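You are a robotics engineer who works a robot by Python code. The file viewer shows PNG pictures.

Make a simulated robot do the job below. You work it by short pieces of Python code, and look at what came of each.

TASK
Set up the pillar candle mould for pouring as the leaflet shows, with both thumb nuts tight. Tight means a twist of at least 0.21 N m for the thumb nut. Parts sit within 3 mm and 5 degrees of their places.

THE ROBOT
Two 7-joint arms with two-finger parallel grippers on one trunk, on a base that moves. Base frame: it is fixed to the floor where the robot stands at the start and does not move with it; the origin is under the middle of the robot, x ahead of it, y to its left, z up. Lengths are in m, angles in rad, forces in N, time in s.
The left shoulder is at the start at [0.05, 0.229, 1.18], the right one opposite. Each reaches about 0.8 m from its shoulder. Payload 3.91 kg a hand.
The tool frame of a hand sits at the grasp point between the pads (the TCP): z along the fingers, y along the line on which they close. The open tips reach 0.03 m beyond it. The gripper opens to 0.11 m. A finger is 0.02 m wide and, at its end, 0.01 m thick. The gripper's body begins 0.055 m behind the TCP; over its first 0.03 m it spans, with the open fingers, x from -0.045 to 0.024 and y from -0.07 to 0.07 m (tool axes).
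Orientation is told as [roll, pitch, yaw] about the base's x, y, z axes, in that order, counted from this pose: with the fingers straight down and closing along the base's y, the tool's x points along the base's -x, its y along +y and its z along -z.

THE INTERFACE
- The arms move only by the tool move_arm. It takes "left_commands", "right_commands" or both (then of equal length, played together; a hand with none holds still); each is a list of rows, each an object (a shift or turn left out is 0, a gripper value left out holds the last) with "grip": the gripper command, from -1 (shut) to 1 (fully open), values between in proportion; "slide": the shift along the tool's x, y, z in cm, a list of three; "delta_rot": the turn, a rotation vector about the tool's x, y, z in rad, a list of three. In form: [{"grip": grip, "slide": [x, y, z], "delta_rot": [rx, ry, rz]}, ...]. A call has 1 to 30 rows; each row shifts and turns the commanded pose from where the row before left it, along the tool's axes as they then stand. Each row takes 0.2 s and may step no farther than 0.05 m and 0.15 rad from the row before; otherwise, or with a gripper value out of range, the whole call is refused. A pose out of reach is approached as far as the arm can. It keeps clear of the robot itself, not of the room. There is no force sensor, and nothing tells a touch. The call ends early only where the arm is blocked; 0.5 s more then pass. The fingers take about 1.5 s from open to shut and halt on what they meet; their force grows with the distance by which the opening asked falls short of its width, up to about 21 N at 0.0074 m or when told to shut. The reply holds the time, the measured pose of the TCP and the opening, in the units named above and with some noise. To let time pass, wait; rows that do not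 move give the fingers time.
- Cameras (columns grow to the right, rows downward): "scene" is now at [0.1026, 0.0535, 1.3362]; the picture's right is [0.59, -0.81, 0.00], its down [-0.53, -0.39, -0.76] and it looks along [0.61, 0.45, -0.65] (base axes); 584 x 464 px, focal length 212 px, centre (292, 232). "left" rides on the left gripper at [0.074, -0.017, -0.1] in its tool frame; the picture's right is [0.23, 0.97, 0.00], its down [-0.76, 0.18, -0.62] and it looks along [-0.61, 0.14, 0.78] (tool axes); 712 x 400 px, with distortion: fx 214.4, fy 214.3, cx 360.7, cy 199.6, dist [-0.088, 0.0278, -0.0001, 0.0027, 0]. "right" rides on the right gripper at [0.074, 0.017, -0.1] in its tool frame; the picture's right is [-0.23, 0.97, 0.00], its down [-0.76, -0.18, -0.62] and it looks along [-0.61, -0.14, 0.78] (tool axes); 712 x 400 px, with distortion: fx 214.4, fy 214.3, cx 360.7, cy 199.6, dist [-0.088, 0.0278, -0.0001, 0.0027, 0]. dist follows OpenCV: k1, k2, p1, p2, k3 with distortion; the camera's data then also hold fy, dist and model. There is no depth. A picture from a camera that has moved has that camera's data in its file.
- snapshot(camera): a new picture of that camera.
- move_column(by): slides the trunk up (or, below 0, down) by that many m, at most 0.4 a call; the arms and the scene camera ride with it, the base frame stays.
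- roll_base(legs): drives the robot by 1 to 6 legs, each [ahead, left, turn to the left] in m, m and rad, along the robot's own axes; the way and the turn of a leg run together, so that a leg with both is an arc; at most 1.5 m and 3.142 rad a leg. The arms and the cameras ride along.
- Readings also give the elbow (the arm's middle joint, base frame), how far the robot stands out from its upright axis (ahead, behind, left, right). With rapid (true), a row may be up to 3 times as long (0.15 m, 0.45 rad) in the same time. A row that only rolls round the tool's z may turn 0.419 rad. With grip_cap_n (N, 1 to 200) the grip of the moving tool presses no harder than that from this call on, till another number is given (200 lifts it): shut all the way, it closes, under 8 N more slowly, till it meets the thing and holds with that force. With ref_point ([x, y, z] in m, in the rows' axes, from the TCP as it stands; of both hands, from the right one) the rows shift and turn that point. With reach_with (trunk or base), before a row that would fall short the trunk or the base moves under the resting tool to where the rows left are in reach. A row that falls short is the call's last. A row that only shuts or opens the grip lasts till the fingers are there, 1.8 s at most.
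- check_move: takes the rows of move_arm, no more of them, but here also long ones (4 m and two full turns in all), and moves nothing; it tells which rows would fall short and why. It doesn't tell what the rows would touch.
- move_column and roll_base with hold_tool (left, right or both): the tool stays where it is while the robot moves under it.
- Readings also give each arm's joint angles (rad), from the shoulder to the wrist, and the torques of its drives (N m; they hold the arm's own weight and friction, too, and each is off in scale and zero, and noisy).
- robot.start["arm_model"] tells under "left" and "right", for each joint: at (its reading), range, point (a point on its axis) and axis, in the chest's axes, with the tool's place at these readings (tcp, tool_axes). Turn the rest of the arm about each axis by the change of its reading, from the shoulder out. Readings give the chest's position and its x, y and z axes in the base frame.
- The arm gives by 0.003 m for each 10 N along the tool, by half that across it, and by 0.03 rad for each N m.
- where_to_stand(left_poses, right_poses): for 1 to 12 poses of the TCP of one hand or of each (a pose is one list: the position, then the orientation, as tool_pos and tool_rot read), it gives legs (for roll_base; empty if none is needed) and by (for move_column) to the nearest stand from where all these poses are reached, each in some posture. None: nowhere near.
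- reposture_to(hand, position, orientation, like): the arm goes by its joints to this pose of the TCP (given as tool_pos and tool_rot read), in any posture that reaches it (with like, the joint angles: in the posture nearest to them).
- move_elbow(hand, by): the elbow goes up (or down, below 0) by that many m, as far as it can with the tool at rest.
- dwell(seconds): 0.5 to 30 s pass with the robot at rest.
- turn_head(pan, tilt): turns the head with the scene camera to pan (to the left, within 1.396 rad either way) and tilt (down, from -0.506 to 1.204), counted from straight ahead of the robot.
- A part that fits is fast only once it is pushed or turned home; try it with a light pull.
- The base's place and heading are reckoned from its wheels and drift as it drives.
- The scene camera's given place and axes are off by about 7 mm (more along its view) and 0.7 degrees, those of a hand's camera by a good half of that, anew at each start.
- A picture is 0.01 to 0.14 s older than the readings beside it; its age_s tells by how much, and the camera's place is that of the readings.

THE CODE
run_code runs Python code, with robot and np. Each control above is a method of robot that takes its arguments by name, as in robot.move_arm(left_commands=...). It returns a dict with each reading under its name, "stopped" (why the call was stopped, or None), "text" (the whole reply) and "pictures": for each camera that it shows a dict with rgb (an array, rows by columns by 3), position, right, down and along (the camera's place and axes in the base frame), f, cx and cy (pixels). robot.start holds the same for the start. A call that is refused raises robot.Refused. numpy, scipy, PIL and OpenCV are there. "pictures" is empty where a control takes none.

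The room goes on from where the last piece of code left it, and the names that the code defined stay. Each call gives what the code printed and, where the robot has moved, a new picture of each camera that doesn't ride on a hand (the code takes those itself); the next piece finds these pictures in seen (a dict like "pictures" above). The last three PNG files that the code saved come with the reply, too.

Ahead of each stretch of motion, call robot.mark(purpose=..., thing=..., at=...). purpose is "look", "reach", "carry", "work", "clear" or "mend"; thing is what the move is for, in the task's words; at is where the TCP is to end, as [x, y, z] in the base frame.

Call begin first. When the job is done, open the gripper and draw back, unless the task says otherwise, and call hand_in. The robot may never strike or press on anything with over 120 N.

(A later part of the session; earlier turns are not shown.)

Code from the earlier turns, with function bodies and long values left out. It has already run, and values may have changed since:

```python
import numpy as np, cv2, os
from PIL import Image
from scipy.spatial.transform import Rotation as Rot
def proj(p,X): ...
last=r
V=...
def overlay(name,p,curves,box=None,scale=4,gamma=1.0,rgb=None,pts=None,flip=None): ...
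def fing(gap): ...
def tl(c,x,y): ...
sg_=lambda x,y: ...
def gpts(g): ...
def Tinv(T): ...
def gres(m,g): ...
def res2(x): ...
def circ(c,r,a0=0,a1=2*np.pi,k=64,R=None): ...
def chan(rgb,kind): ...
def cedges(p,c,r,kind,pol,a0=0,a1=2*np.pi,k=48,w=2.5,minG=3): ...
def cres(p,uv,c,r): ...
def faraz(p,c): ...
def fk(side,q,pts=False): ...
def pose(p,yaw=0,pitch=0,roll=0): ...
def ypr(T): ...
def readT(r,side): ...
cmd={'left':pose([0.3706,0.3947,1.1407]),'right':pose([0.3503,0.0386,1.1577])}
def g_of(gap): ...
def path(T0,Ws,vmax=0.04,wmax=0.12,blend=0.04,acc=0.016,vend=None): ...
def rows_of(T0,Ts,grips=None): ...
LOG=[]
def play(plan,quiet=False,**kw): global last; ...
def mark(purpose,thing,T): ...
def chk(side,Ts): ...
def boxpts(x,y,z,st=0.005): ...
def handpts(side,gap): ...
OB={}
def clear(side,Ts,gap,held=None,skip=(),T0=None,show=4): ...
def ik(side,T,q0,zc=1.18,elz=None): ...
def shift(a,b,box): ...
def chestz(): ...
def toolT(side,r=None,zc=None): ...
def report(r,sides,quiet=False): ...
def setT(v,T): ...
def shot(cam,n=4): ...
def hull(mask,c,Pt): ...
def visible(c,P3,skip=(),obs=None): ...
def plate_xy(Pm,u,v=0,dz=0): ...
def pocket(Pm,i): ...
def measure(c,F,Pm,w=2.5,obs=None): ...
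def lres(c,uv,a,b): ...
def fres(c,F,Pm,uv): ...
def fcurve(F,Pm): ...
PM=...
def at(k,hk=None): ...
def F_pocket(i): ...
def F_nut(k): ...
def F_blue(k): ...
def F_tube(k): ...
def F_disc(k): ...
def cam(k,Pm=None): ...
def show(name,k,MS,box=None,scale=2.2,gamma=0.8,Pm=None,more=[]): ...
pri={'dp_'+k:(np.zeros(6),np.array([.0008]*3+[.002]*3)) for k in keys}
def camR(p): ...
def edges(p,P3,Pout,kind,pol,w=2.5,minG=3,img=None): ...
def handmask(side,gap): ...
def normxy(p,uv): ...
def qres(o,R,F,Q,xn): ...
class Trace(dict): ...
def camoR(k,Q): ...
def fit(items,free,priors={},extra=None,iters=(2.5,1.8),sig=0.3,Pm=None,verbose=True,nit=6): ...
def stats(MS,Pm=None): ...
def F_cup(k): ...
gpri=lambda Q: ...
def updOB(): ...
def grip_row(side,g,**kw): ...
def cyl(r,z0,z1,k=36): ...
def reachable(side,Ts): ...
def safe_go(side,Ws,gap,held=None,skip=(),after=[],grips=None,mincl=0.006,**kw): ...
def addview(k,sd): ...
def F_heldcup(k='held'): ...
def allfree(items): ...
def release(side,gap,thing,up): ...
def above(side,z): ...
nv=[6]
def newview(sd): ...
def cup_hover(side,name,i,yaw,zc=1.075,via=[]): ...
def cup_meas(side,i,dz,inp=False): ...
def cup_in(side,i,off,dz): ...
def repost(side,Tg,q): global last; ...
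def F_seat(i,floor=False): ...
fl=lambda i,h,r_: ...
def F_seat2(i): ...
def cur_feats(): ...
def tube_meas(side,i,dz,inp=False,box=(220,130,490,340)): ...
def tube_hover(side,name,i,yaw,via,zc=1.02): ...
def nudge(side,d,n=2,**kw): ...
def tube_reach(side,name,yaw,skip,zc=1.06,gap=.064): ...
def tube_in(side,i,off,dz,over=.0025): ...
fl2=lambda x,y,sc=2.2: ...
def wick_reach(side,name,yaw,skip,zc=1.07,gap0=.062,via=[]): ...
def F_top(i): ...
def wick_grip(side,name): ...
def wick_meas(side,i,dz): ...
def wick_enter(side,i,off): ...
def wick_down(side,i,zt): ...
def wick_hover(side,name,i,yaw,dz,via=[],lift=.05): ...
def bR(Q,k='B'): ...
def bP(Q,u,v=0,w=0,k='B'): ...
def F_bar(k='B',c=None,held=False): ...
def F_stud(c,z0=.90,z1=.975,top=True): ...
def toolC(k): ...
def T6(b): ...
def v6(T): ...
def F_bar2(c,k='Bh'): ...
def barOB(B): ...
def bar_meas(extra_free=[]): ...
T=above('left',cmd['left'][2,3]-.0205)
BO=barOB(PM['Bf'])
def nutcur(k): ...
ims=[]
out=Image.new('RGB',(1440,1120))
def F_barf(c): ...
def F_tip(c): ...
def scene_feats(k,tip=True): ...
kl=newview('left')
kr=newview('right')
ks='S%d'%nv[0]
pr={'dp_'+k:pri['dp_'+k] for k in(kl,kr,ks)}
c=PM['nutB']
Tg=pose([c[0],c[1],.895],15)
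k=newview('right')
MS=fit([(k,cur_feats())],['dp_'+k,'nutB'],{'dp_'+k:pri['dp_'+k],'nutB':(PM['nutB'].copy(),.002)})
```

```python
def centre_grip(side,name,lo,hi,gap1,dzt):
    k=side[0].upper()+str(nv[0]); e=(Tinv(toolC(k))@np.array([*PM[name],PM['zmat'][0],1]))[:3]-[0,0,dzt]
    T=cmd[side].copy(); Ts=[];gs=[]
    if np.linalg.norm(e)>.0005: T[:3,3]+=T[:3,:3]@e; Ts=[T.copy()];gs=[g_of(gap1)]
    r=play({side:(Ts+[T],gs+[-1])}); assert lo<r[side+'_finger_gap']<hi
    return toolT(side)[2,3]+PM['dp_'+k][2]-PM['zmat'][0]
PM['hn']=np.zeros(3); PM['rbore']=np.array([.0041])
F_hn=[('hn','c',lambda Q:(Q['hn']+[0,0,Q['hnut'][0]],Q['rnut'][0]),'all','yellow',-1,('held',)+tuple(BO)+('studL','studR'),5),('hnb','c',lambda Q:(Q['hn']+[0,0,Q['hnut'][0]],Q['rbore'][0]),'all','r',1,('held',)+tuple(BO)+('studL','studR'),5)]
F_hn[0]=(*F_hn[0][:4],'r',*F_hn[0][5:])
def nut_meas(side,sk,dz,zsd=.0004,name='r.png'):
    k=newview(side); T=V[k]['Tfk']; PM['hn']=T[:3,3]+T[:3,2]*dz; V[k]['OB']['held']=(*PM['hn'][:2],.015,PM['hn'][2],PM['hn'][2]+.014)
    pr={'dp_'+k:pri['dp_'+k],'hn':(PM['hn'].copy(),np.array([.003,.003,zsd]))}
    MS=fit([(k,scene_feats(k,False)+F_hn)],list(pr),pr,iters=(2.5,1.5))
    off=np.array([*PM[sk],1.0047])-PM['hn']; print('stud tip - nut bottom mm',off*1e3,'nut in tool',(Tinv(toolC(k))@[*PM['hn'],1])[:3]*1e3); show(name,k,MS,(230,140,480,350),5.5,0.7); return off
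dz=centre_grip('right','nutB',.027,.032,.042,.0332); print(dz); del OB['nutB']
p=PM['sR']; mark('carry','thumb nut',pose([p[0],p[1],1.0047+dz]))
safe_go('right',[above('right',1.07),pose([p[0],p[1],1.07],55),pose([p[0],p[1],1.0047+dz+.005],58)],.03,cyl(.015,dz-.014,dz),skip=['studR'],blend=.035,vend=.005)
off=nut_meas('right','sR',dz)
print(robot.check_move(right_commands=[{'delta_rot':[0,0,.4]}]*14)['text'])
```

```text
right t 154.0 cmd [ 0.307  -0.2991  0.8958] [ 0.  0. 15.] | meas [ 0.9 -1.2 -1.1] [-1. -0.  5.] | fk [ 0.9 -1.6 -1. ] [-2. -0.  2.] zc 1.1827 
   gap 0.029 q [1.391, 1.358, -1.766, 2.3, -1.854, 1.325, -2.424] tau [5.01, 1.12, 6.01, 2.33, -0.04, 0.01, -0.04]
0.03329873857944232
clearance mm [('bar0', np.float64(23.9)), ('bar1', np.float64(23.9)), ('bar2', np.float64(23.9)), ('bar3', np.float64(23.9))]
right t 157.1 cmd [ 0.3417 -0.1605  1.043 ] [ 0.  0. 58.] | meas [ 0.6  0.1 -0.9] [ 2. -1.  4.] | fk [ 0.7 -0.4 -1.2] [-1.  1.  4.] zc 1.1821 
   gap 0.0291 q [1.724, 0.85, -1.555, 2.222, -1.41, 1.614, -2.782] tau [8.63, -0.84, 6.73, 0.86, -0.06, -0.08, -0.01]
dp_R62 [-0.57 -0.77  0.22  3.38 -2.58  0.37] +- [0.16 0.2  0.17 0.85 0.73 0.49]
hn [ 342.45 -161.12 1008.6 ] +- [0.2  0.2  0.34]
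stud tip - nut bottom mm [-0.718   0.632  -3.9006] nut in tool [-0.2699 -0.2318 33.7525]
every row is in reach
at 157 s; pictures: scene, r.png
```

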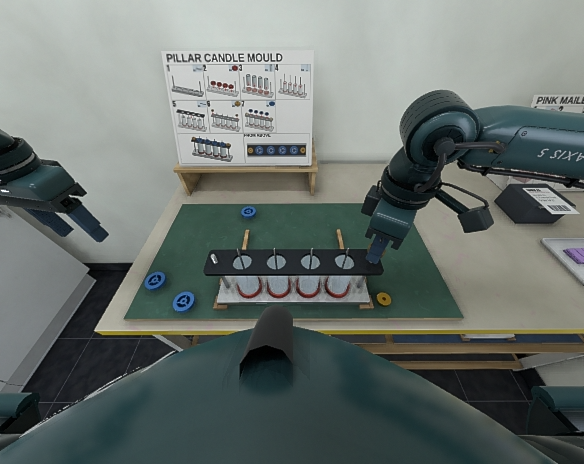

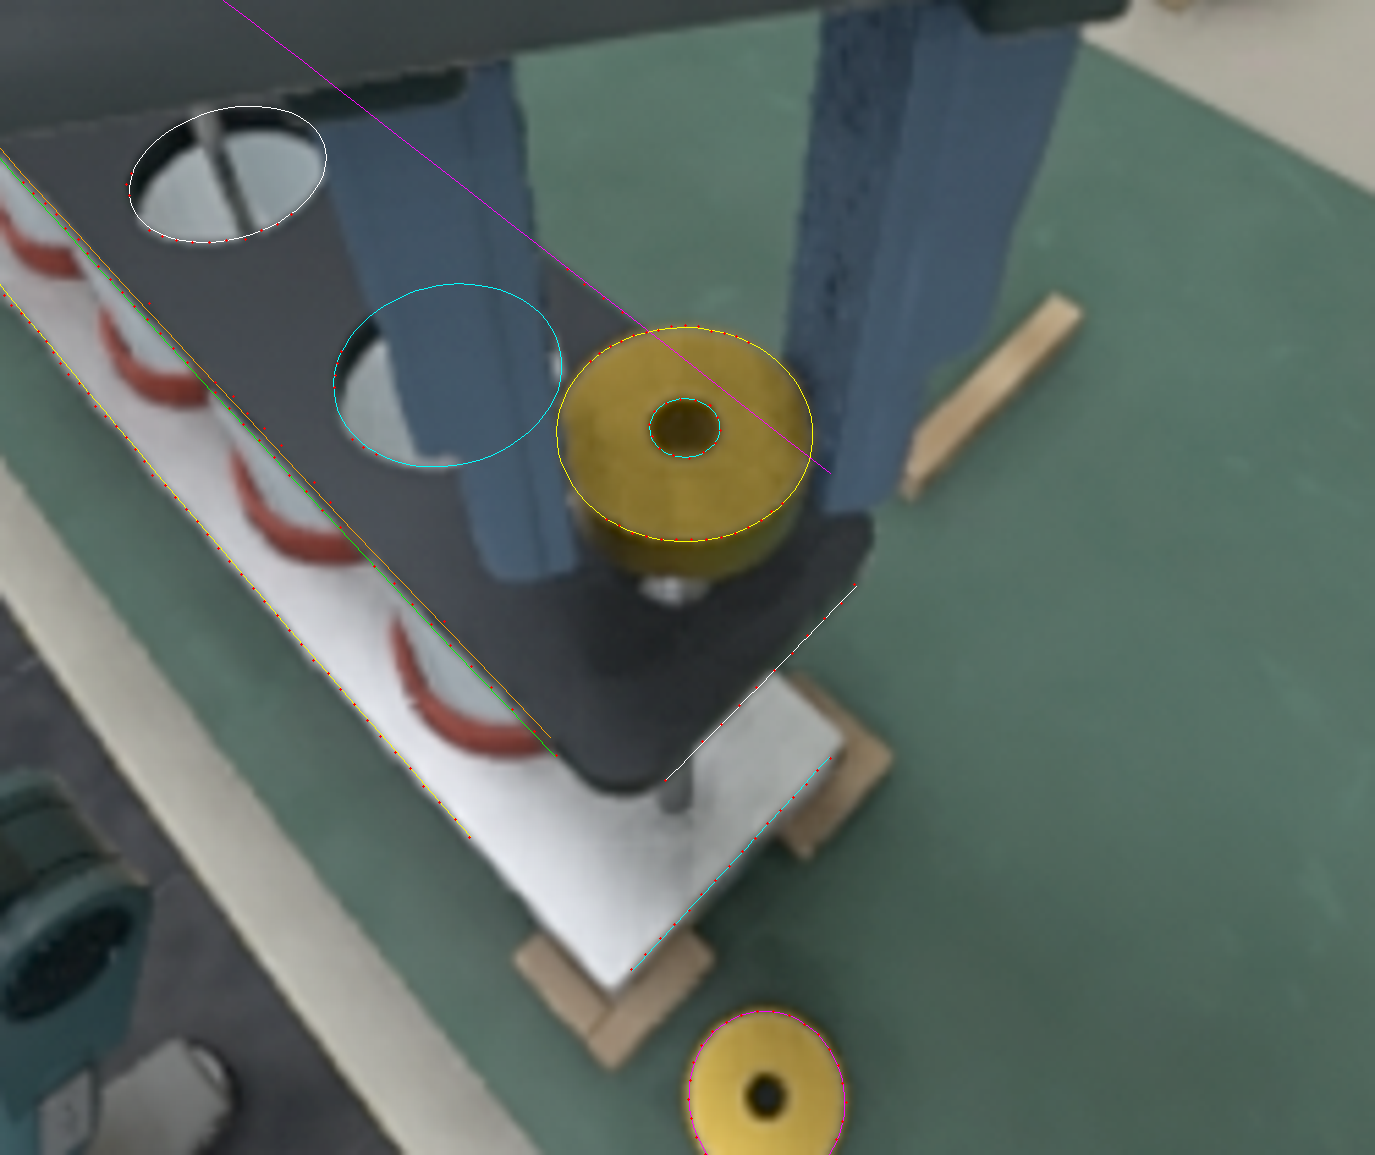

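```python
def feel_down(side,dz,step,zmin,lagmax=.0014,first=None):
    if first is not None: nudge(side,first,2,quiet=True)
    while True:
        T=toolT(side); lag=T[2,3]-cmd[side][2,3]; print('bottom z %.4f lag %.1f'%(T[2,3]-dz,lag*1e3),'xy',((T[:2,3]-cmd[side][:2,3])*1e3).round(1),'tau',last[side+'_joint torques'])
        if lag>lagmax or cmd[side][2,3]-dz-step<zmin: break
        nudge(side,[0,0,-step],1,quiet=True)
mark('work','thumb nut',pose([*PM['sR'],.986+dz]))
T1=cmd['right'].copy(); T1[:3,3]+=[off[0],off[1],-.002]; T2=T1.copy(); T2[2,3]-=.005
play({'right':([T1]+path(T1,[T2],vmax=.003,acc=.003,vend=.002),None)})
feel_down('right',dz,.002,.984)
off=nut_meas('right','sR',dz)
```

```text
right t 158.0 cmd [ 0.341  -0.1599  1.036 ] [ 0.  0. 58.] | meas [ 0.7 -1.3  0.4] [ 2. -1.  4.] | fk [ 0.5 -1.2 -1. ] [-1.  1.  5.] zc 1.1821 
   gap 0.0291 q [1.71, 0.852, -1.564, 2.229, -1.429, 1.604, -2.779] tau [8.43, -0.84, 6.66, 0.88, -0.11, -0.09, 0.05]
bottom z 1.0017 lag -1.0 xy [ 0.5 -1.2] tau [8.43, -0.84, 6.66, 0.88, -0.11, -0.09, 0.05]
bottom z 1.0003 lag -0.4 xy [ 1.1 -0.9] tau [8.21, -1.27, 6.57, 0.75, -0.08, -0.08, 0.0]
bottom z 0.9979 lag -0.8 xy [ 0.9 -0.8] tau [8.3, -1.04, 6.55, 0.98, -0.09, -0.05, 0.03]
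bottom z 0.9957 lag -1.0 xy [ 0.8 -0.9] tau [8.29, -0.89, 6.56, 1.0, -0.09, -0.09, 0.03]
bottom z 0.9939 lag -0.8 xy [ 0.8 -1.1] tau [8.27, -1.05, 6.58, 0.74, -0.13, -0.02, -0.01]
bottom z 0.9923 lag -0.4 xy [ 0.9 -0.9] tau [7.44, -1.15, 6.01, 0.91, -0.18, 0.01, 0.0]
bottom z 0.9924 lag 1.7 xy [ 1.  -0.5] tau [6.46, -1.72, 5.16, 1.1, -0.2, -0.11, 0.06]
dp_R63 [-0.98 -0.87  0.17  2.72 -2.32  1.51] +- [0.14 0.17 0.14 0.79 0.67 0.47]
hn [ 341.35 -160.73  992.54] +- [0.2  0.19 0.34]
stud tip - nut bottom mm [ 0.3898  0.2415 12.1641] nut in tool [-0.1127 -0.1122 33.6282]
at 161 s; pictures: scene, r.png
```

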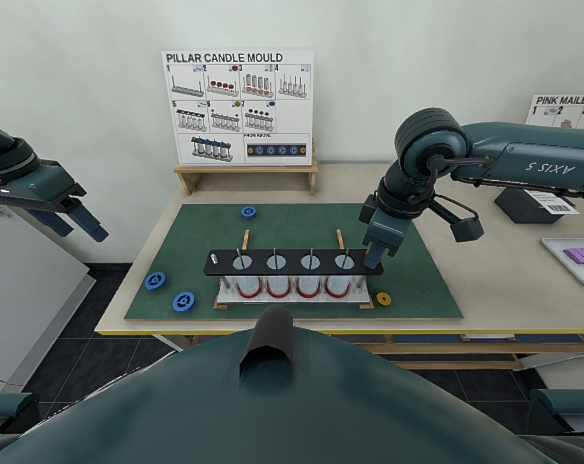

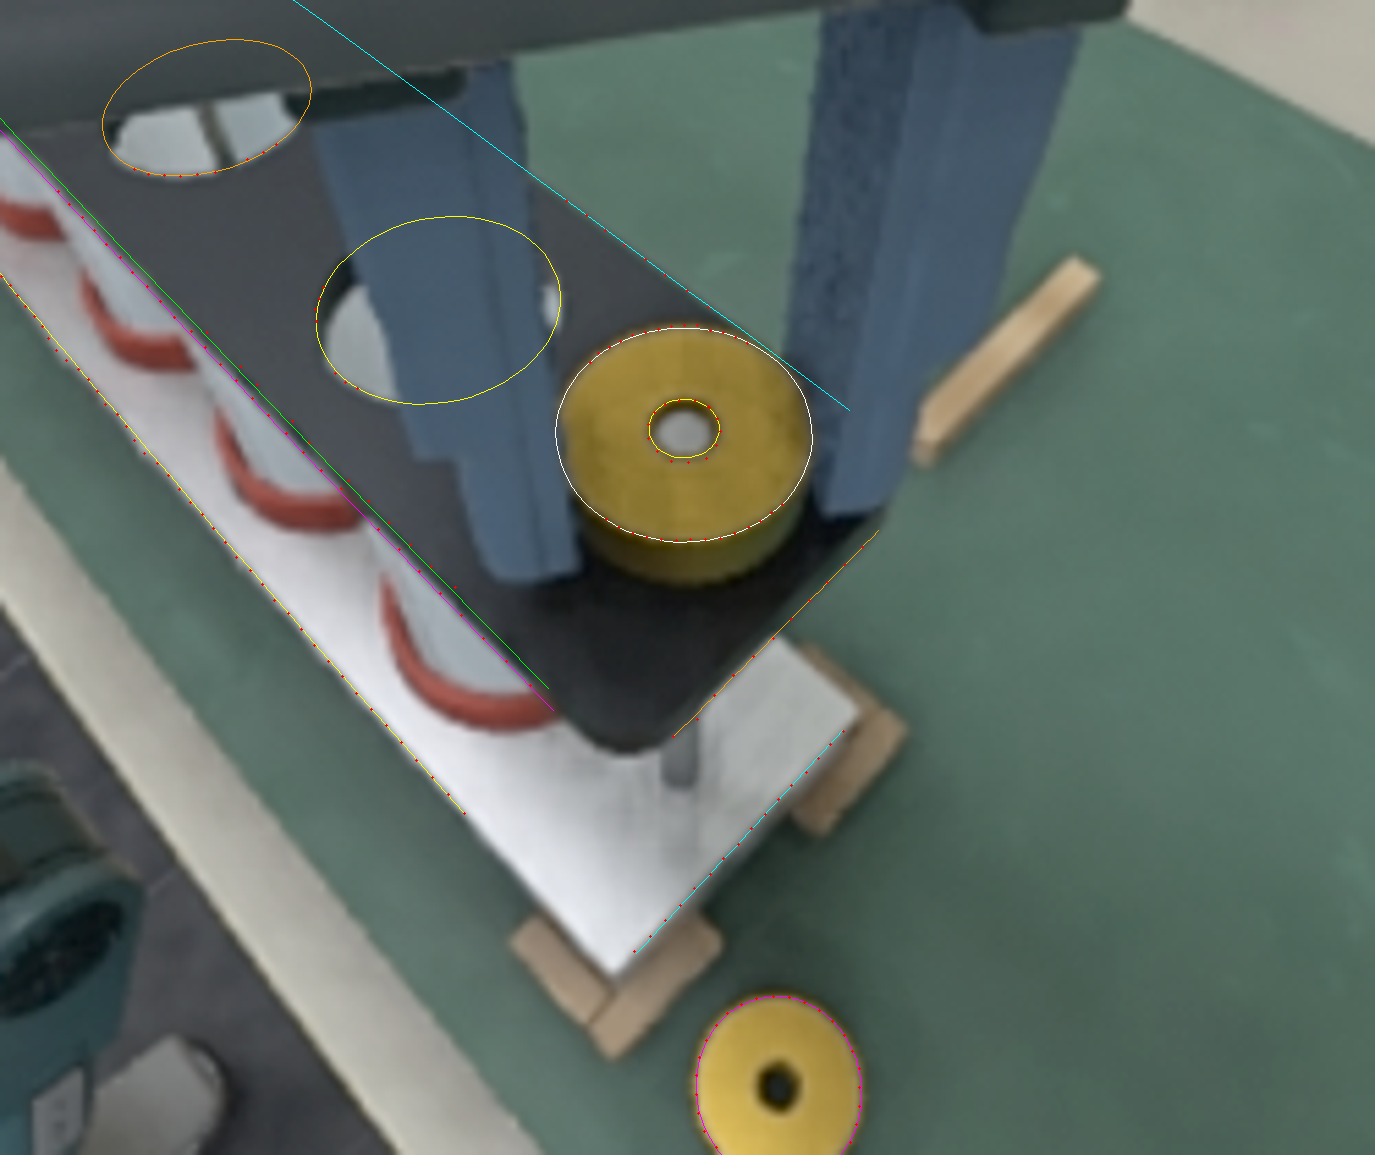

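```python
def roll(side,ang,step=.41,grip=None,quiet=True):
    global last
    n=int(np.ceil(abs(ang)/step-1e-9)); rows=[{'delta_rot':[0.,0.,float(ang/n)]} for _ in range(n)]
    r=robot.move_arm(**{side+'_commands':rows}); last=r
    T=cmd[side].copy(); T[:3,:3]=T[:3,:3]@Rot.from_euler('z',ang).as_matrix(); cmd[side]=T
    LOG.append(({k:v.copy() for k,v in cmd.items()},{k:v for k,v in r.items() if k!='pictures'}))
    F=toolT(side); e=Rot.from_matrix(T[:3,:3].T@F[:3,:3]).as_rotvec()
    print('t',r['t'],'q7',r[side+'_joint angles'][6],'z %.4f'%F[2,3],'err mm',((F[:3,3]-T[:3,3])*1e3).round(1),'mrad',(e*1e3).round(0),'gap',r[side+'_finger_gap'],'tau',r[side+'_joint torques'],r['stopped'] or '')
    if r['stopped']: print(r['text']); raise RuntimeError('stopped')
    return r
r=roll('right',1.6)
assert abs(r['right_joint torques'][6])<.18
r=roll('right',4.05)
off=nut_meas('right','sR',dz)
```

```text
t 162.2 q7 -1.178 z 1.0257 err mm [ 1.2 -1.   1.7] mrad [-1. -3. -3.] gap 0.0291 tau [6.69, -1.24, 5.32, 0.77, -0.07, -0.18, 0.09] 
t 164.5 q7 2.857 z 1.0247 err mm [ 0.7 -1.4  0.7] mrad [ 1. -4. -1.] gap 0.0291 tau [7.89, -0.88, 5.25, 0.57, -0.2, 0.32, 0.08] 
dp_R64 [-0.29 -0.02  0.42  1.45  0.3   0.26] +- [0.34 0.22 0.18 1.   1.35 1.34]
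hn [ 341.53 -160.73  991.58] +- [0.17 0.25 0.34]
stud tip - nut bottom mm [ 0.2011  0.2377 13.1163] nut in tool [-0.1901 -0.1549 33.621 ]
at 165 s; pictures: scene, r.png
```

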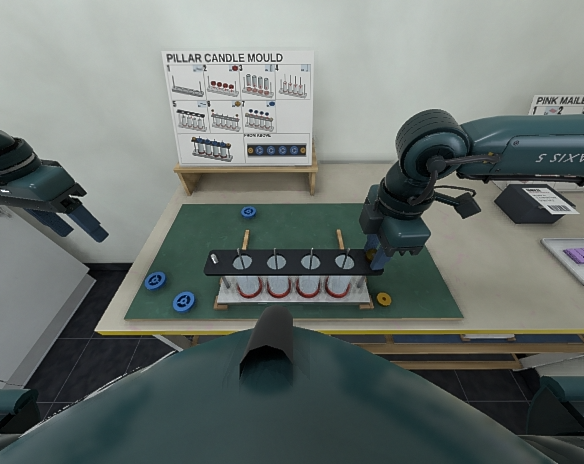

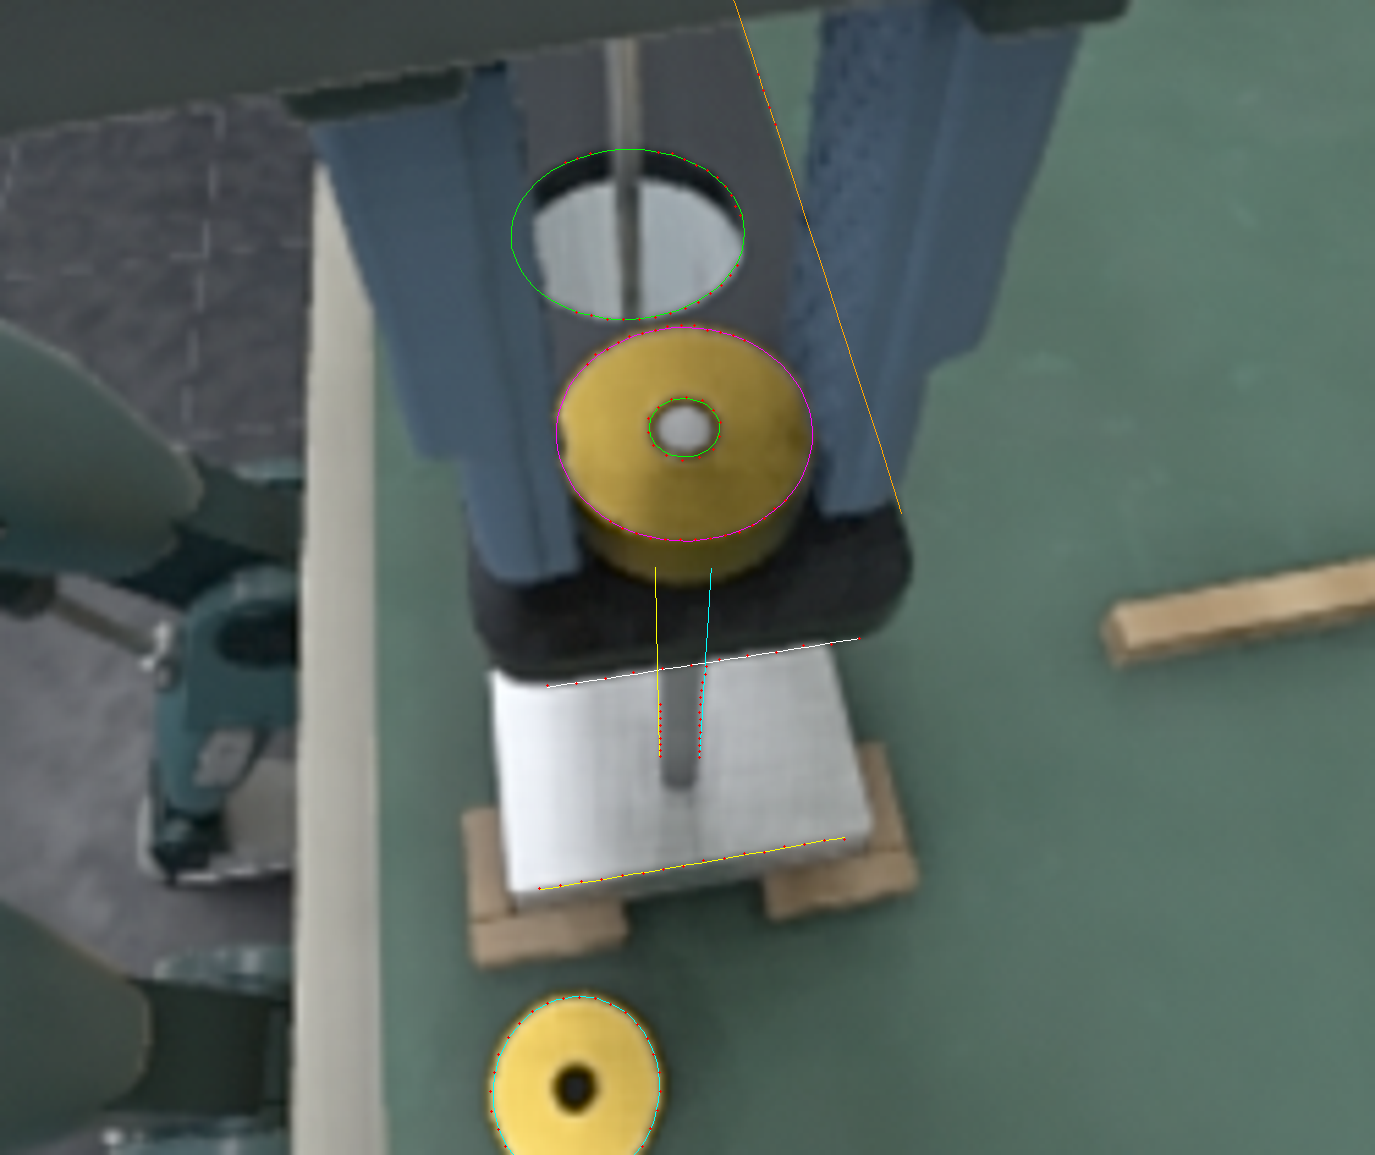

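```python
def rewind(side,ang,dzc=0.,dxy=(0,0),gap=.040,cap=None):
    """open, wind back, shift a little, shut"""
    global last
    n=int(np.ceil(abs(ang)/.41-1e-9)); rows=[{'grip':g_of(gap)}]+[{'delta_rot':[0.,0.,float(-ang/n)]} for _ in range(n)]
    T=cmd[side].copy(); T[:3,:3]=T[:3,:3]@Rot.from_euler('z',-ang).as_matrix(); d=np.array([*dxy,-dzc])
    if np.linalg.norm(d)>1e-5: rows.append({'slide':[float(x) for x in d@T[:3,:3]*100]}); T[:3,3]+=d
    rows.append({'grip':-1.})
    r=robot.move_arm(**{side+'_commands':rows},**({'grip_cap_n':cap} if cap else {})); last=r; cmd[side]=T
    LOG.append(({k:v.copy() for k,v in cmd.items()},{k:v for k,v in r.items() if k!='pictures'}))
    F=toolT(side); print(' regrip t',r['t'],'q7',r[side+'_joint angles'][6],'z %.4f'%F[2,3],'err mm',((F[:3,3]-T[:3,3])*1e3).round(1),'gap',r[side+'_finger_gap'],'tau',r[side+'_joint torques'],r['stopped'] or '')
    if r['stopped']: print(r['text']); raise RuntimeError('stopped')
    assert .026<r[side+'_finger_gap']<.033
def nut_height(side,sk,name='r.png'):
    """nut on its stud: fit its height from the top face"""
    k=newview(side); PM['zn']=np.array([zn[sk]]); V[k]['OB']['held']=(*PM[sk],.015,zn[sk],zn[sk]+.014)
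    Fn=[('hn','c',lambda Q:(np.array([*Q[sk],Q['zn'][0]+Q['hnut'][0]]),Q['rnut'][0]),'all','r',-1,('held',)+tuple(BO)+('studL','studR','nL','nR'),5)]
    pr={'dp_'+k:pri['dp_'+k],'zn':(PM['zn'].copy(),.002)}
    MS=fit([(k,scene_feats(k,False)+Fn)],list(pr),pr,iters=(2.5,1.5),verbose=False)
    print('nut bottom z %.4f'%PM['zn'][0],'above plate mm %.1f'%((PM['zn'][0]-PM['Bf'][2])*1e3),'nut in tool',((Tinv(toolC(k))@[*PM[sk],PM['zn'][0],1])[:3]*1e3).round(1)); show(name,k,MS,(260,160,450,330),6,0.7); return PM['zn'][0]
zn={'sR':.9915}
for j,dzc in enumerate((0,0,.0011)):
    rewind('right',5.65,dzc); r=roll('right',5.65); zn['sR']-=.00112
    nut_height('right','sR')
    assert abs(r['right_joint torques'][6])<.2
```

```text
regrip t 168.9 q7 -2.777 z 1.0233 err mm [ 0.1 -0.4 -0.7] gap 0.0279 tau [8.52, -1.47, 6.51, 0.61, -0.12, -0.02, 0.04] 
t 172.7 q7 2.857 z 1.0225 err mm [ 0.2 -1.  -1.5] mrad [ 1. -5. -2.] gap 0.0272 tau [10.31, -0.6, 7.77, 0.28, -0.16, 0.59, -0.05] 
nut bottom z 0.9901 above plate mm 4.1 nut in tool [-0.7 -0.5 32.7]
 regrip t 177.6 q7 -2.779 z 1.0238 err mm [ 0.3 -1.1 -0.2] gap 0.0284 tau [7.38, -0.18, 5.87, 0.86, -0.35, 0.38, -0.05] 
t 180.8 q7 2.857 z 1.0232 err mm [ 0.3 -1.5 -0.8] mrad [-2.  4. -4.] gap 0.0271 tau [8.57, -1.67, 6.45, 0.7, 0.0, -0.1, 0.02] 
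nut bottom z 0.9891 above plate mm 3.1 nut in tool [-1.6 -0.4 34.5]
 regrip t 185.9 q7 -2.772 z 1.0219 err mm [-0.2 -1.4 -1. ] gap 0.0285 tau [8.36, -0.67, 6.64, 0.5, -0.12, 0.02, 0.03] 
t 189.8 q7 2.862 z 1.0207 err mm [-0.2 -1.4 -2.2] mrad [-3.  0. -2.] gap 0.027 tau [11.49, -1.18, 8.88, 0.33, -0.1, 0.21, 0.03] 
nut bottom z 0.9881 above plate mm 2.1 nut in tool [-1.2 -0.4 33.4]
at 190 s; pictures: scene, r.png
```

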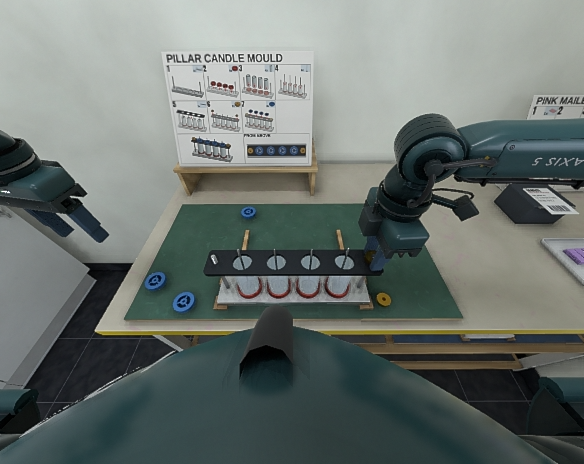

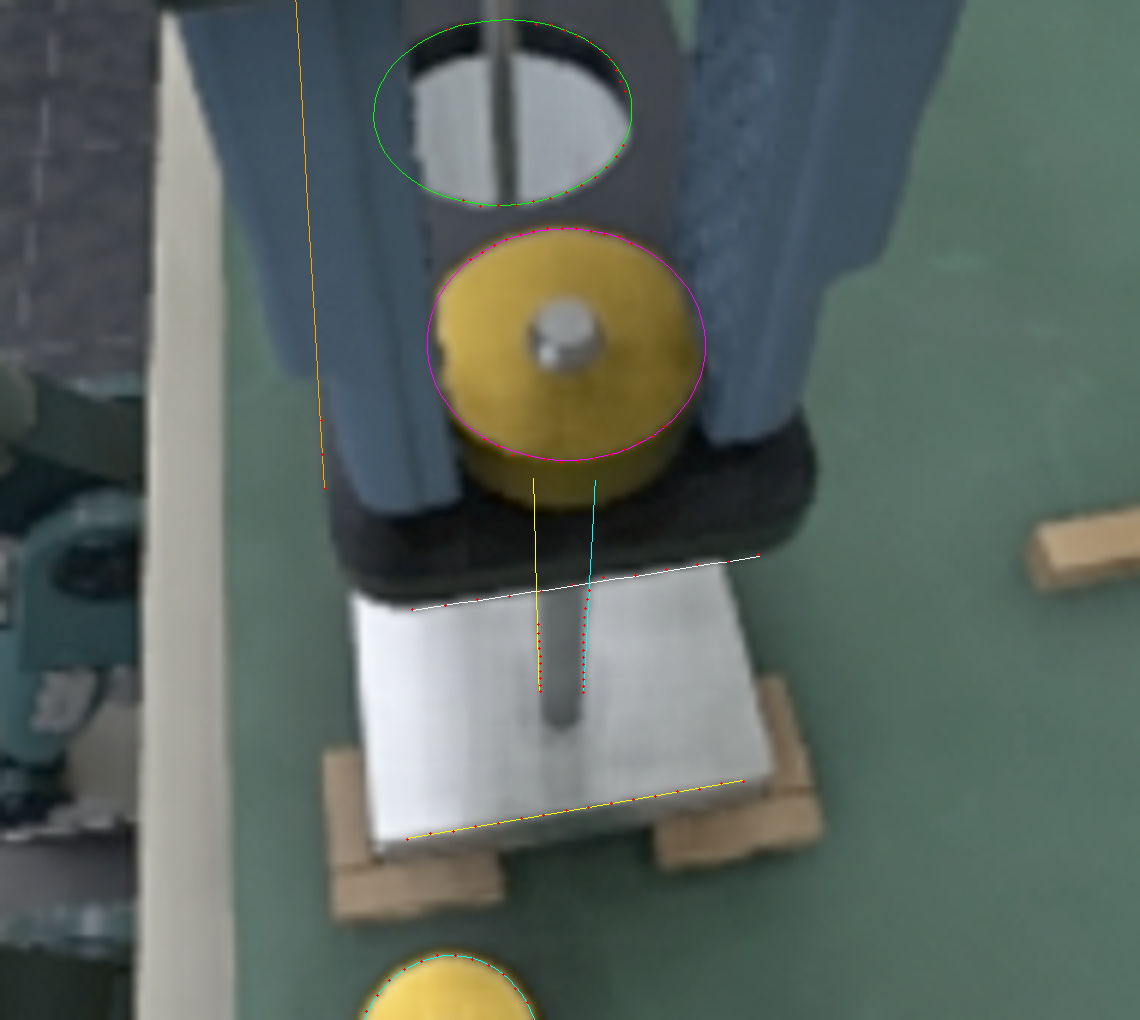

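```python
def roll(side,ang,feed=0.,step=.41,cap=None):
    global last
    a0=.14*np.sign(ang) if feed else 0.
    n=int(np.ceil(abs(ang-a0)/step-1e-9)); rows=([{'delta_rot':[0.,0.,float(a0)],'slide':[0.,0.,float(feed*100)]}] if feed else [])+[{'delta_rot':[0.,0.,float((ang-a0)/n)]} for _ in range(n)]
    r=robot.move_arm(**{side+'_commands':rows},**({'grip_cap_n':cap} if cap else {})); last=r
    T=cmd[side].copy(); T[:3,3]+=T[:3,2]*feed; T[:3,:3]=T[:3,:3]@Rot.from_euler('z',ang).as_matrix(); cmd[side]=T
    LOG.append(({k:v.copy() for k,v in cmd.items()},{k:v for k,v in r.items() if k!='pictures'}))
    F=toolT(side); e=Rot.from_matrix(T[:3,:3].T@F[:3,:3]).as_rotvec()
    print('t',r['t'],'q7',r[side+'_joint angles'][6],'z %.4f'%F[2,3],'err mm',((F[:3,3]-T[:3,3])*1e3).round(1),'mrad',(e*1e3).round(0),'gap',r[side+'_finger_gap'],'tau',r[side+'_joint torques'],r['stopped'] or '')
    if r['stopped']: print(r['text']); raise RuntimeError('stopped')
    return r
rewind('right',5.65,.0003,(.0003,.001)); r=roll('right',5.65,.0013); zn['sR']-=.00112
zn['sR']=nut_height('right','sR')
```

```text
regrip t 194.2 q7 -2.77 z 1.0238 err mm [ 0.2 -1.7  1.2] gap 0.0285 tau [8.7, -1.53, 6.53, 1.2, 0.24, -0.19, -0.01] 
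t 198.3 q7 2.864 z 1.0226 err mm [ 0.5 -1.4  1.3] mrad [-2. -2.  3.] gap 0.0274 tau [6.51, -2.44, 5.38, 0.61, -0.14, -0.18, -0.06] 
nut bottom z 0.9881 above plate mm 2.1 nut in tool [ 1.1 -0.4 34.8]
at 198 s; pictures: scene, r.png
```

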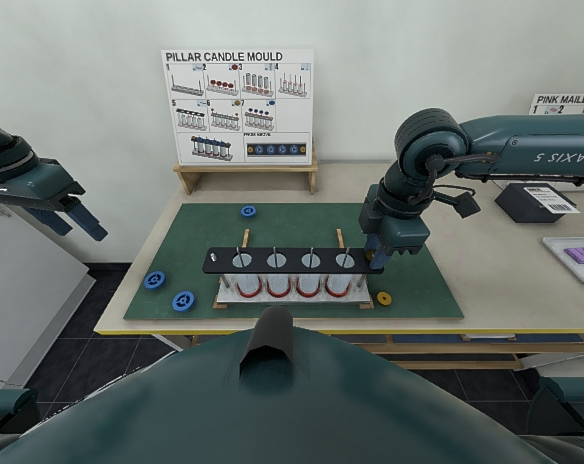

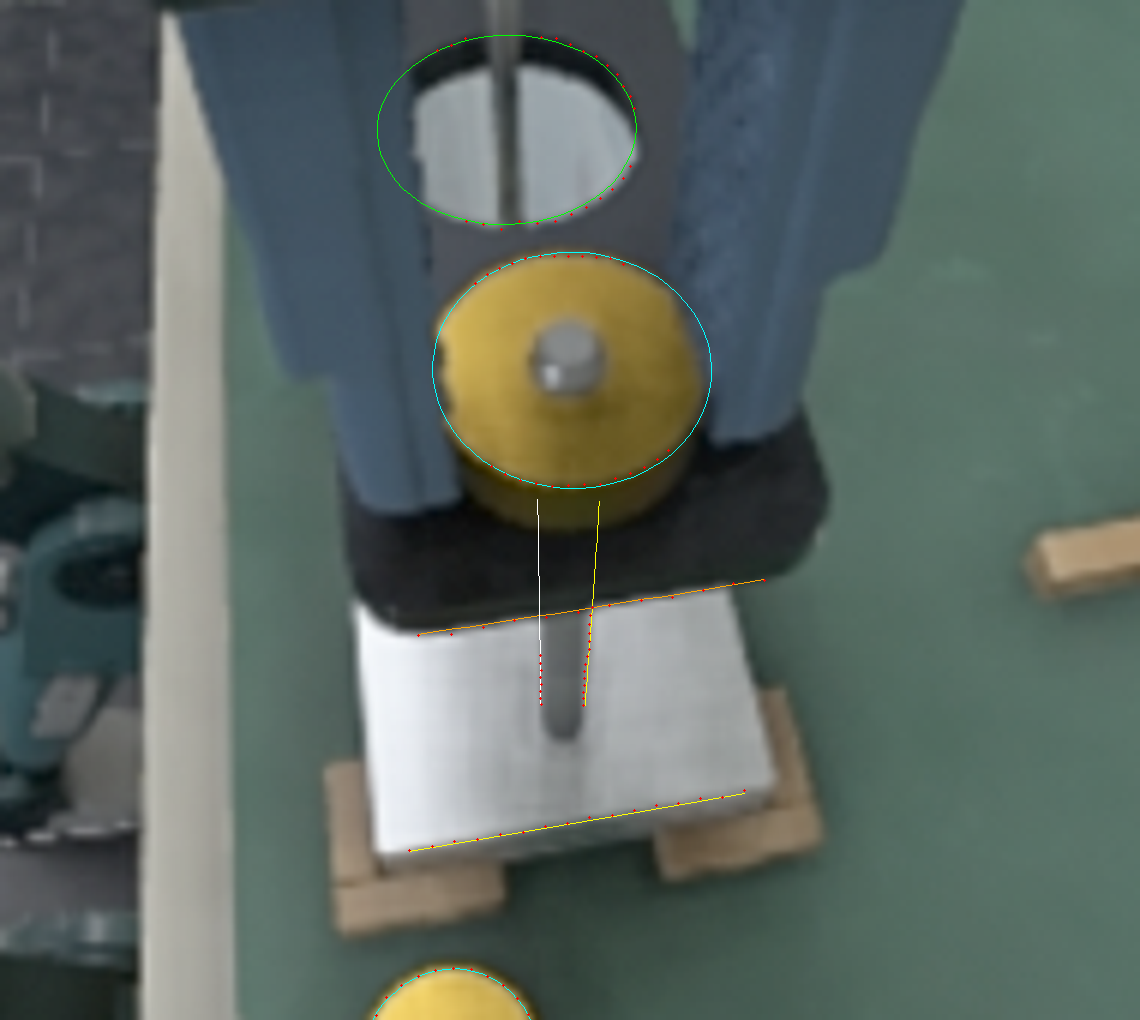

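```python
print(last['text'])
kl=newview('left'); kr=newview('right'); ks='S%d'%nv[0]; addview(ks,'scene')
for k in ('S60',ks): print(V[k]['position'],V[k]['along'])
for b in((135,265,205,318),(215,295,375,312),(200,245,300,278),(235,200,260,222),(160,50,310,160)): print(b,shift(V['S60']['rgb'],V[ks]['rgb'],b))
for b in((120,90,200,140),(280,40,360,130),(200,0,290,70)): print('left',b,shift(V['L59']['rgb'],V[kl]['rgb'],b))
im=Image.new('RGB',(1540,1120))
for j,k in enumerate(('S60',ks)): im.paste(overlay(None,cam(k),[],(185,238,405,318),7,.7),(0,560*j))
im.save('s.png')
im=Image.new('RGB',(1400,1400))
for j,k in enumerate(('L59',kl)): im.paste(overlay(None,cam(k),[],(432,245,712,385),5,.7),(0,700*j))
im.save('l.png')
```

```text
t: 198.3
left_tool_pos: [0.382, 0.7419, 1.0701]
left_tool_rot: [-0.004, -0.005, 0.109]
left_finger_gap: 0.0638
left_joint angles: [1.676, 1.408, -1.408, 2.056, 1.712, -1.792, 0.487]
left_joint torques: [6.5, -1.32, 4.97, 0.27, 0.16, 0.01, -0.07]
left_elbow: [0.1019, 0.8298, 1.1894]
right_tool_pos: [0.5127, 0.2348, 1.0242]
right_tool_rot: [0.003, -0.004, 1.932]
right_finger_gap: 0.0274
right_joint angles: [1.855, 0.841, -1.761, 2.232, -1.405, 1.473, 2.864]
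right_joint torques: [6.51, -2.44, 5.38, 0.61, -0.14, -0.18, -0.06]
right_elbow: [0.5213, -0.063, 1.2363]
right joints allow a turn about the tool's z of: [0.175, -5.76]
trunk travel left (down, up): [-0.402, 0.101]
robot x, y, heading: [0.1398, 0.2902, 0.288]
stands out: [0.409, 0.295, 0.595, 0.51]
chest position: [0.1388, 0.288, 1.1797]
chest axes: [[0.9589, 0.2838, 0.0003], [-0.2838, 0.9589, -0.0001], [-0.0003, 0.0, 1.0]]
head pan, tilt: [0.002, 0.848]
[ 0.1116 -0.0021  1.3272] [ 0.661   0.0006 -0.7504]
[ 0.1113 -0.0021  1.3243] [ 0.6612  0.0006 -0.7502]
(135, 265, 205, 318) [-0.5  -0.62]
(215, 295, 375, 312) [ 0.06 -0.66]
(200, 245, 300, 278) [-0.35 -2.01]
(235, 200, 260, 222) [-0.04 -0.68]
(160, 50, 310, 160) [-0.24 -1.04]
left (120, 90, 200, 140) [-6.84  2.46]
left (280, 40, 360, 130) [-0.1   0.35]
left (200, 0, 290, 70) [-0.09  0.66]
at 198 s; pictures: s.png, l.png
```

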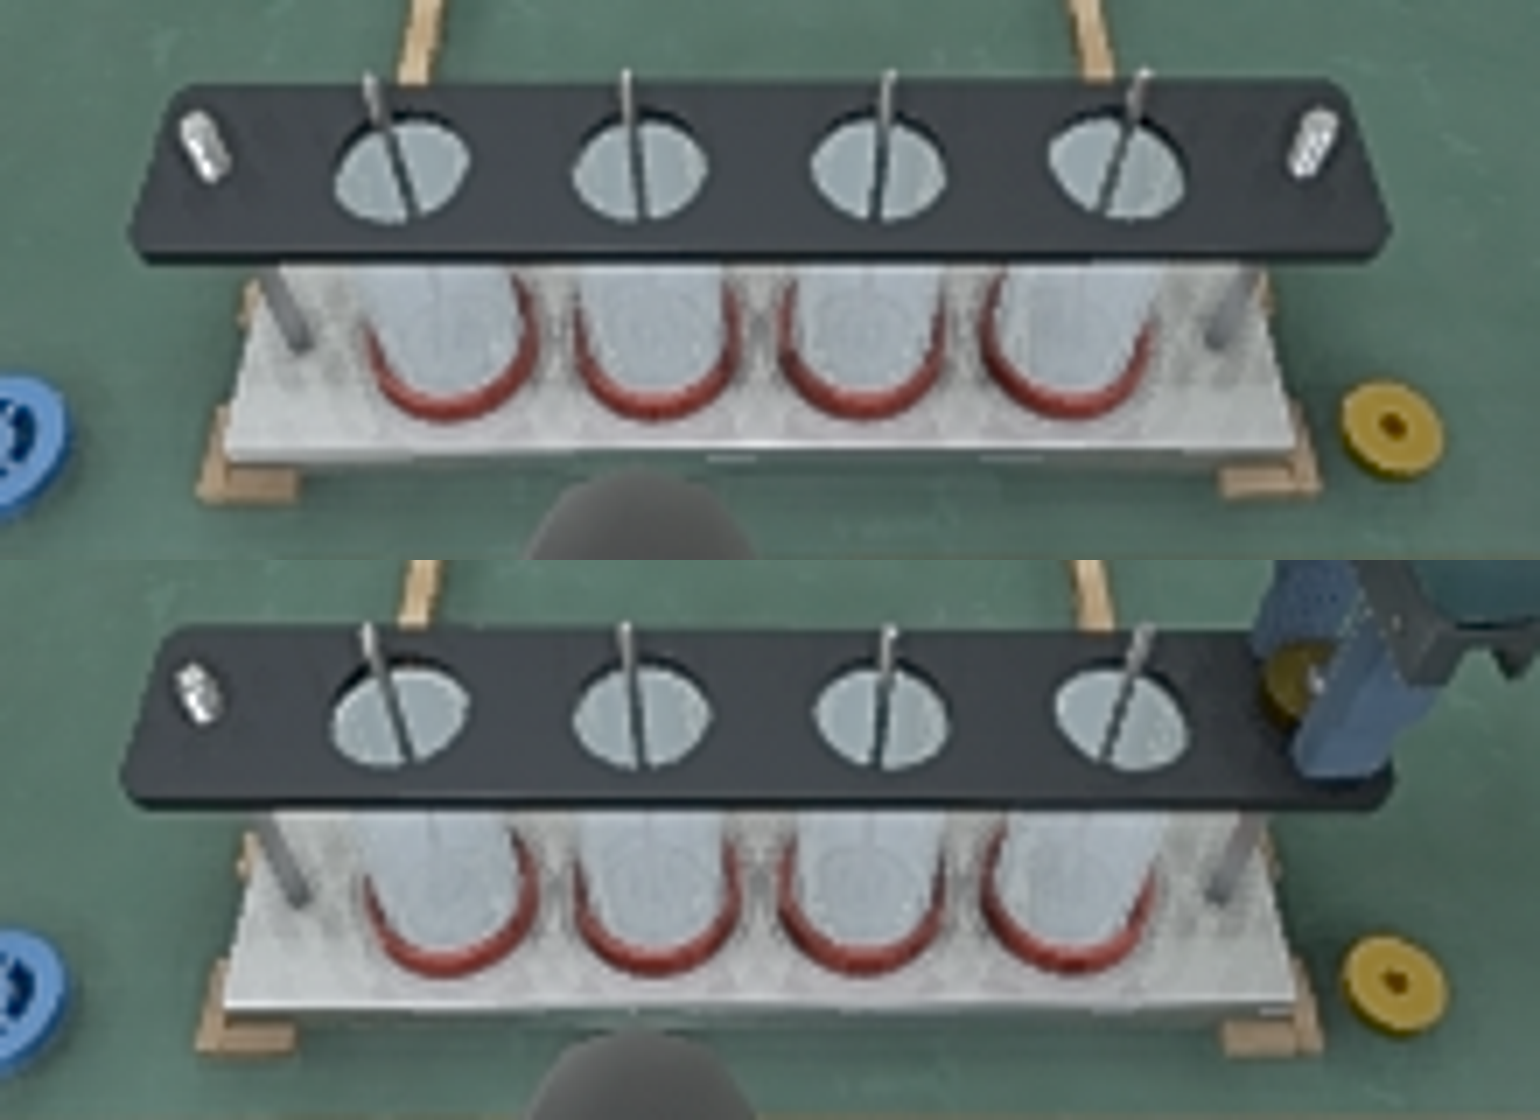

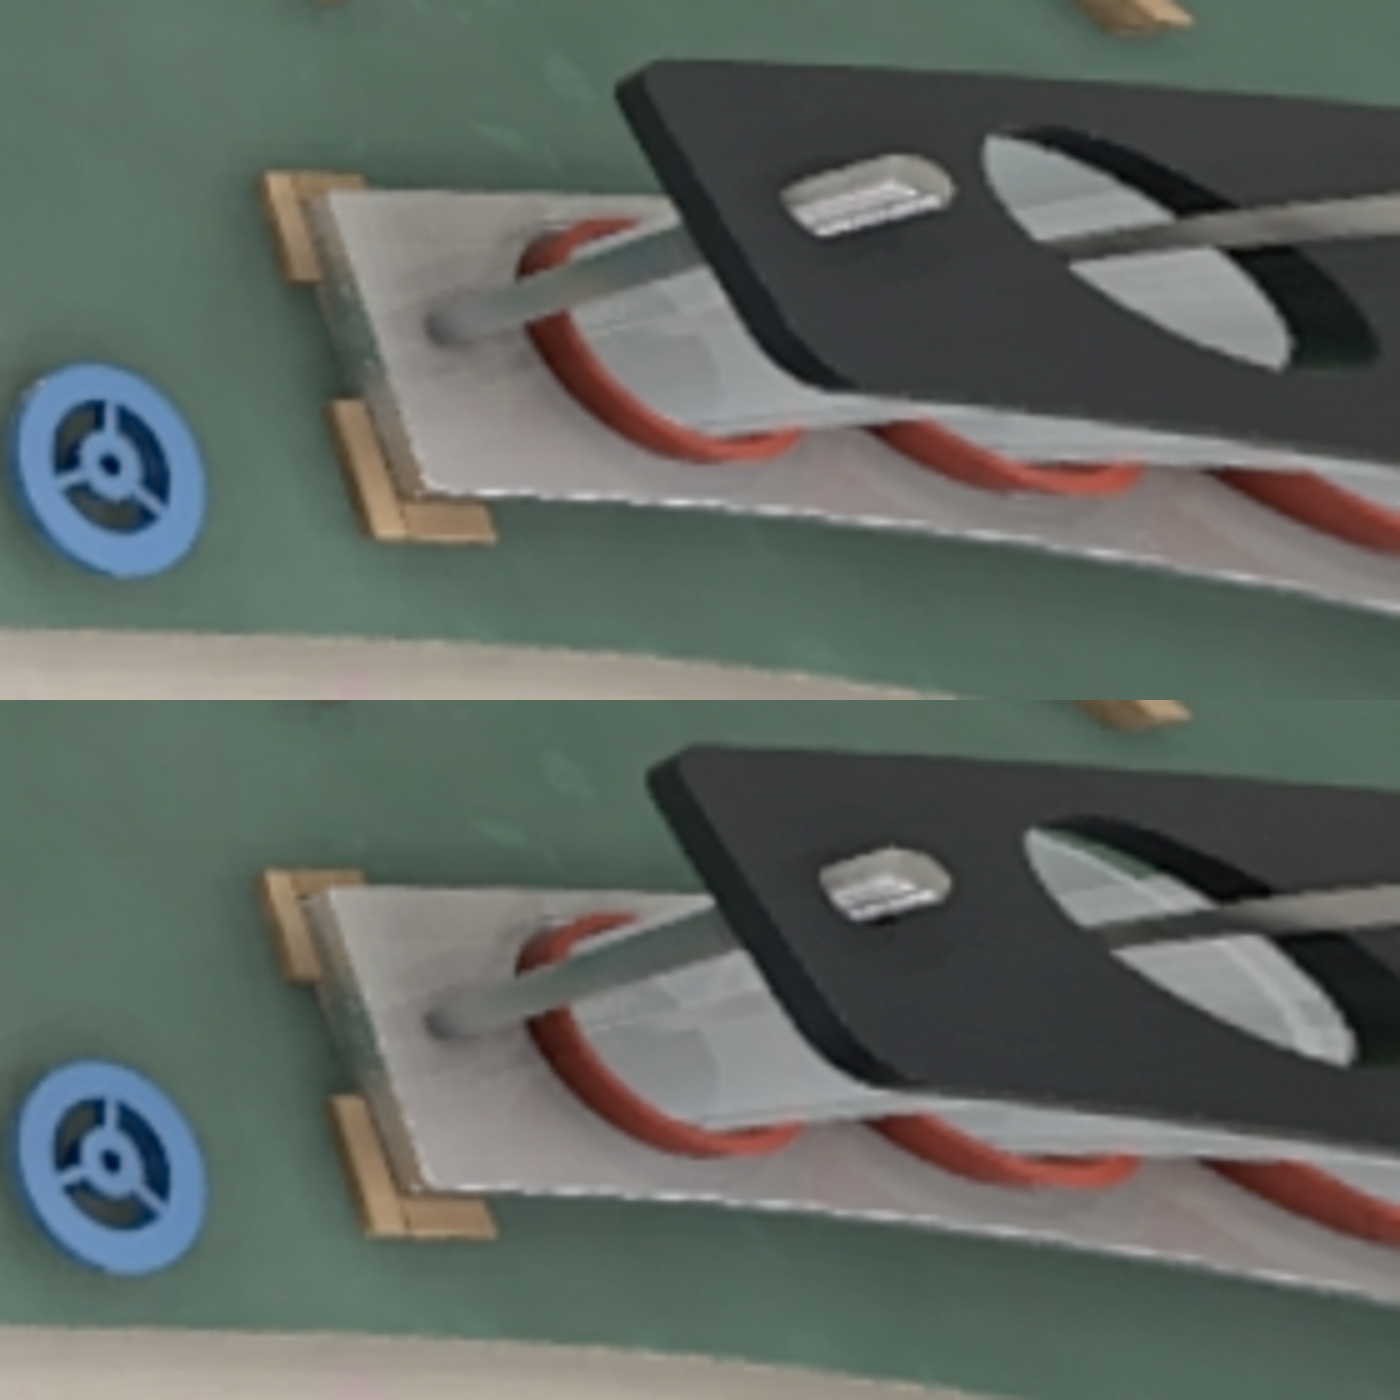

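```python
PM['Blevel']=PM['Bf'].copy()
def bar_state(tilt0,views=('left','right','scene'),pic=True):
    ks_=[]
    for cm in views:
        nv[0]+=1; ks_.append(addview(cm[0].upper()+str(nv[0]),cm))
    B=PM['Blevel'].copy(); B[3]=tilt0; B[2]+=tilt0*.121; PM['Bf']=B
    for k in ks_:
        for sd in('left','right'):
            if V[k]['cam']!=sd:
                T=toolT(sd); V[k]['OB']['h'+sd]=(T[0,3],T[1,3],.036,T[2,3]-.03,T[2,3]+.05); V[k]['OB']['b'+sd]=(T[0,3],T[1,3],.075,T[2,3]+.05,T[2,3]+.25)
            elif toolT(sd)[2,3]<1.04: T=toolT(sd); V[k]['OB']['n'+sd]=(T[0,3],T[1,3],.016,.985,1.003)
    pr={'dp_'+k:pri['dp_'+k] for k in ks_}; pr['Bf']=(B.copy(),np.array([.001,.001,.003,.02,.01,.005]))
    MS=fit([(k,scene_feats(k,False)) for k in ks_],list(pr),pr,iters=(3.5,2.5,1.8),verbose=False)
    print('Bf',(PM['Bf']*1e3).round(2),'plate top at studs L,R: %.1f %.1f'%(bP(PM,.15,k='Bf')[2]*1e3,bP(PM,-.15,k='Bf')[2]*1e3))
    if pic:
        for k in ks_:
            if k[0]=='L': show('l.png',k,MS,(432,245,712,385),5,.7)
            if k[0]=='S': show('s.png',k,MS,(185,238,405,318),7,.7)
    return ks_
bar_state(.02)
```

```text
Bf [341.08 -11.67 988.75  24.16   6.27  10.31] plate top at studs L,R: 992.4 985.1
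at 198 s; pictures: l.png, s.png
```

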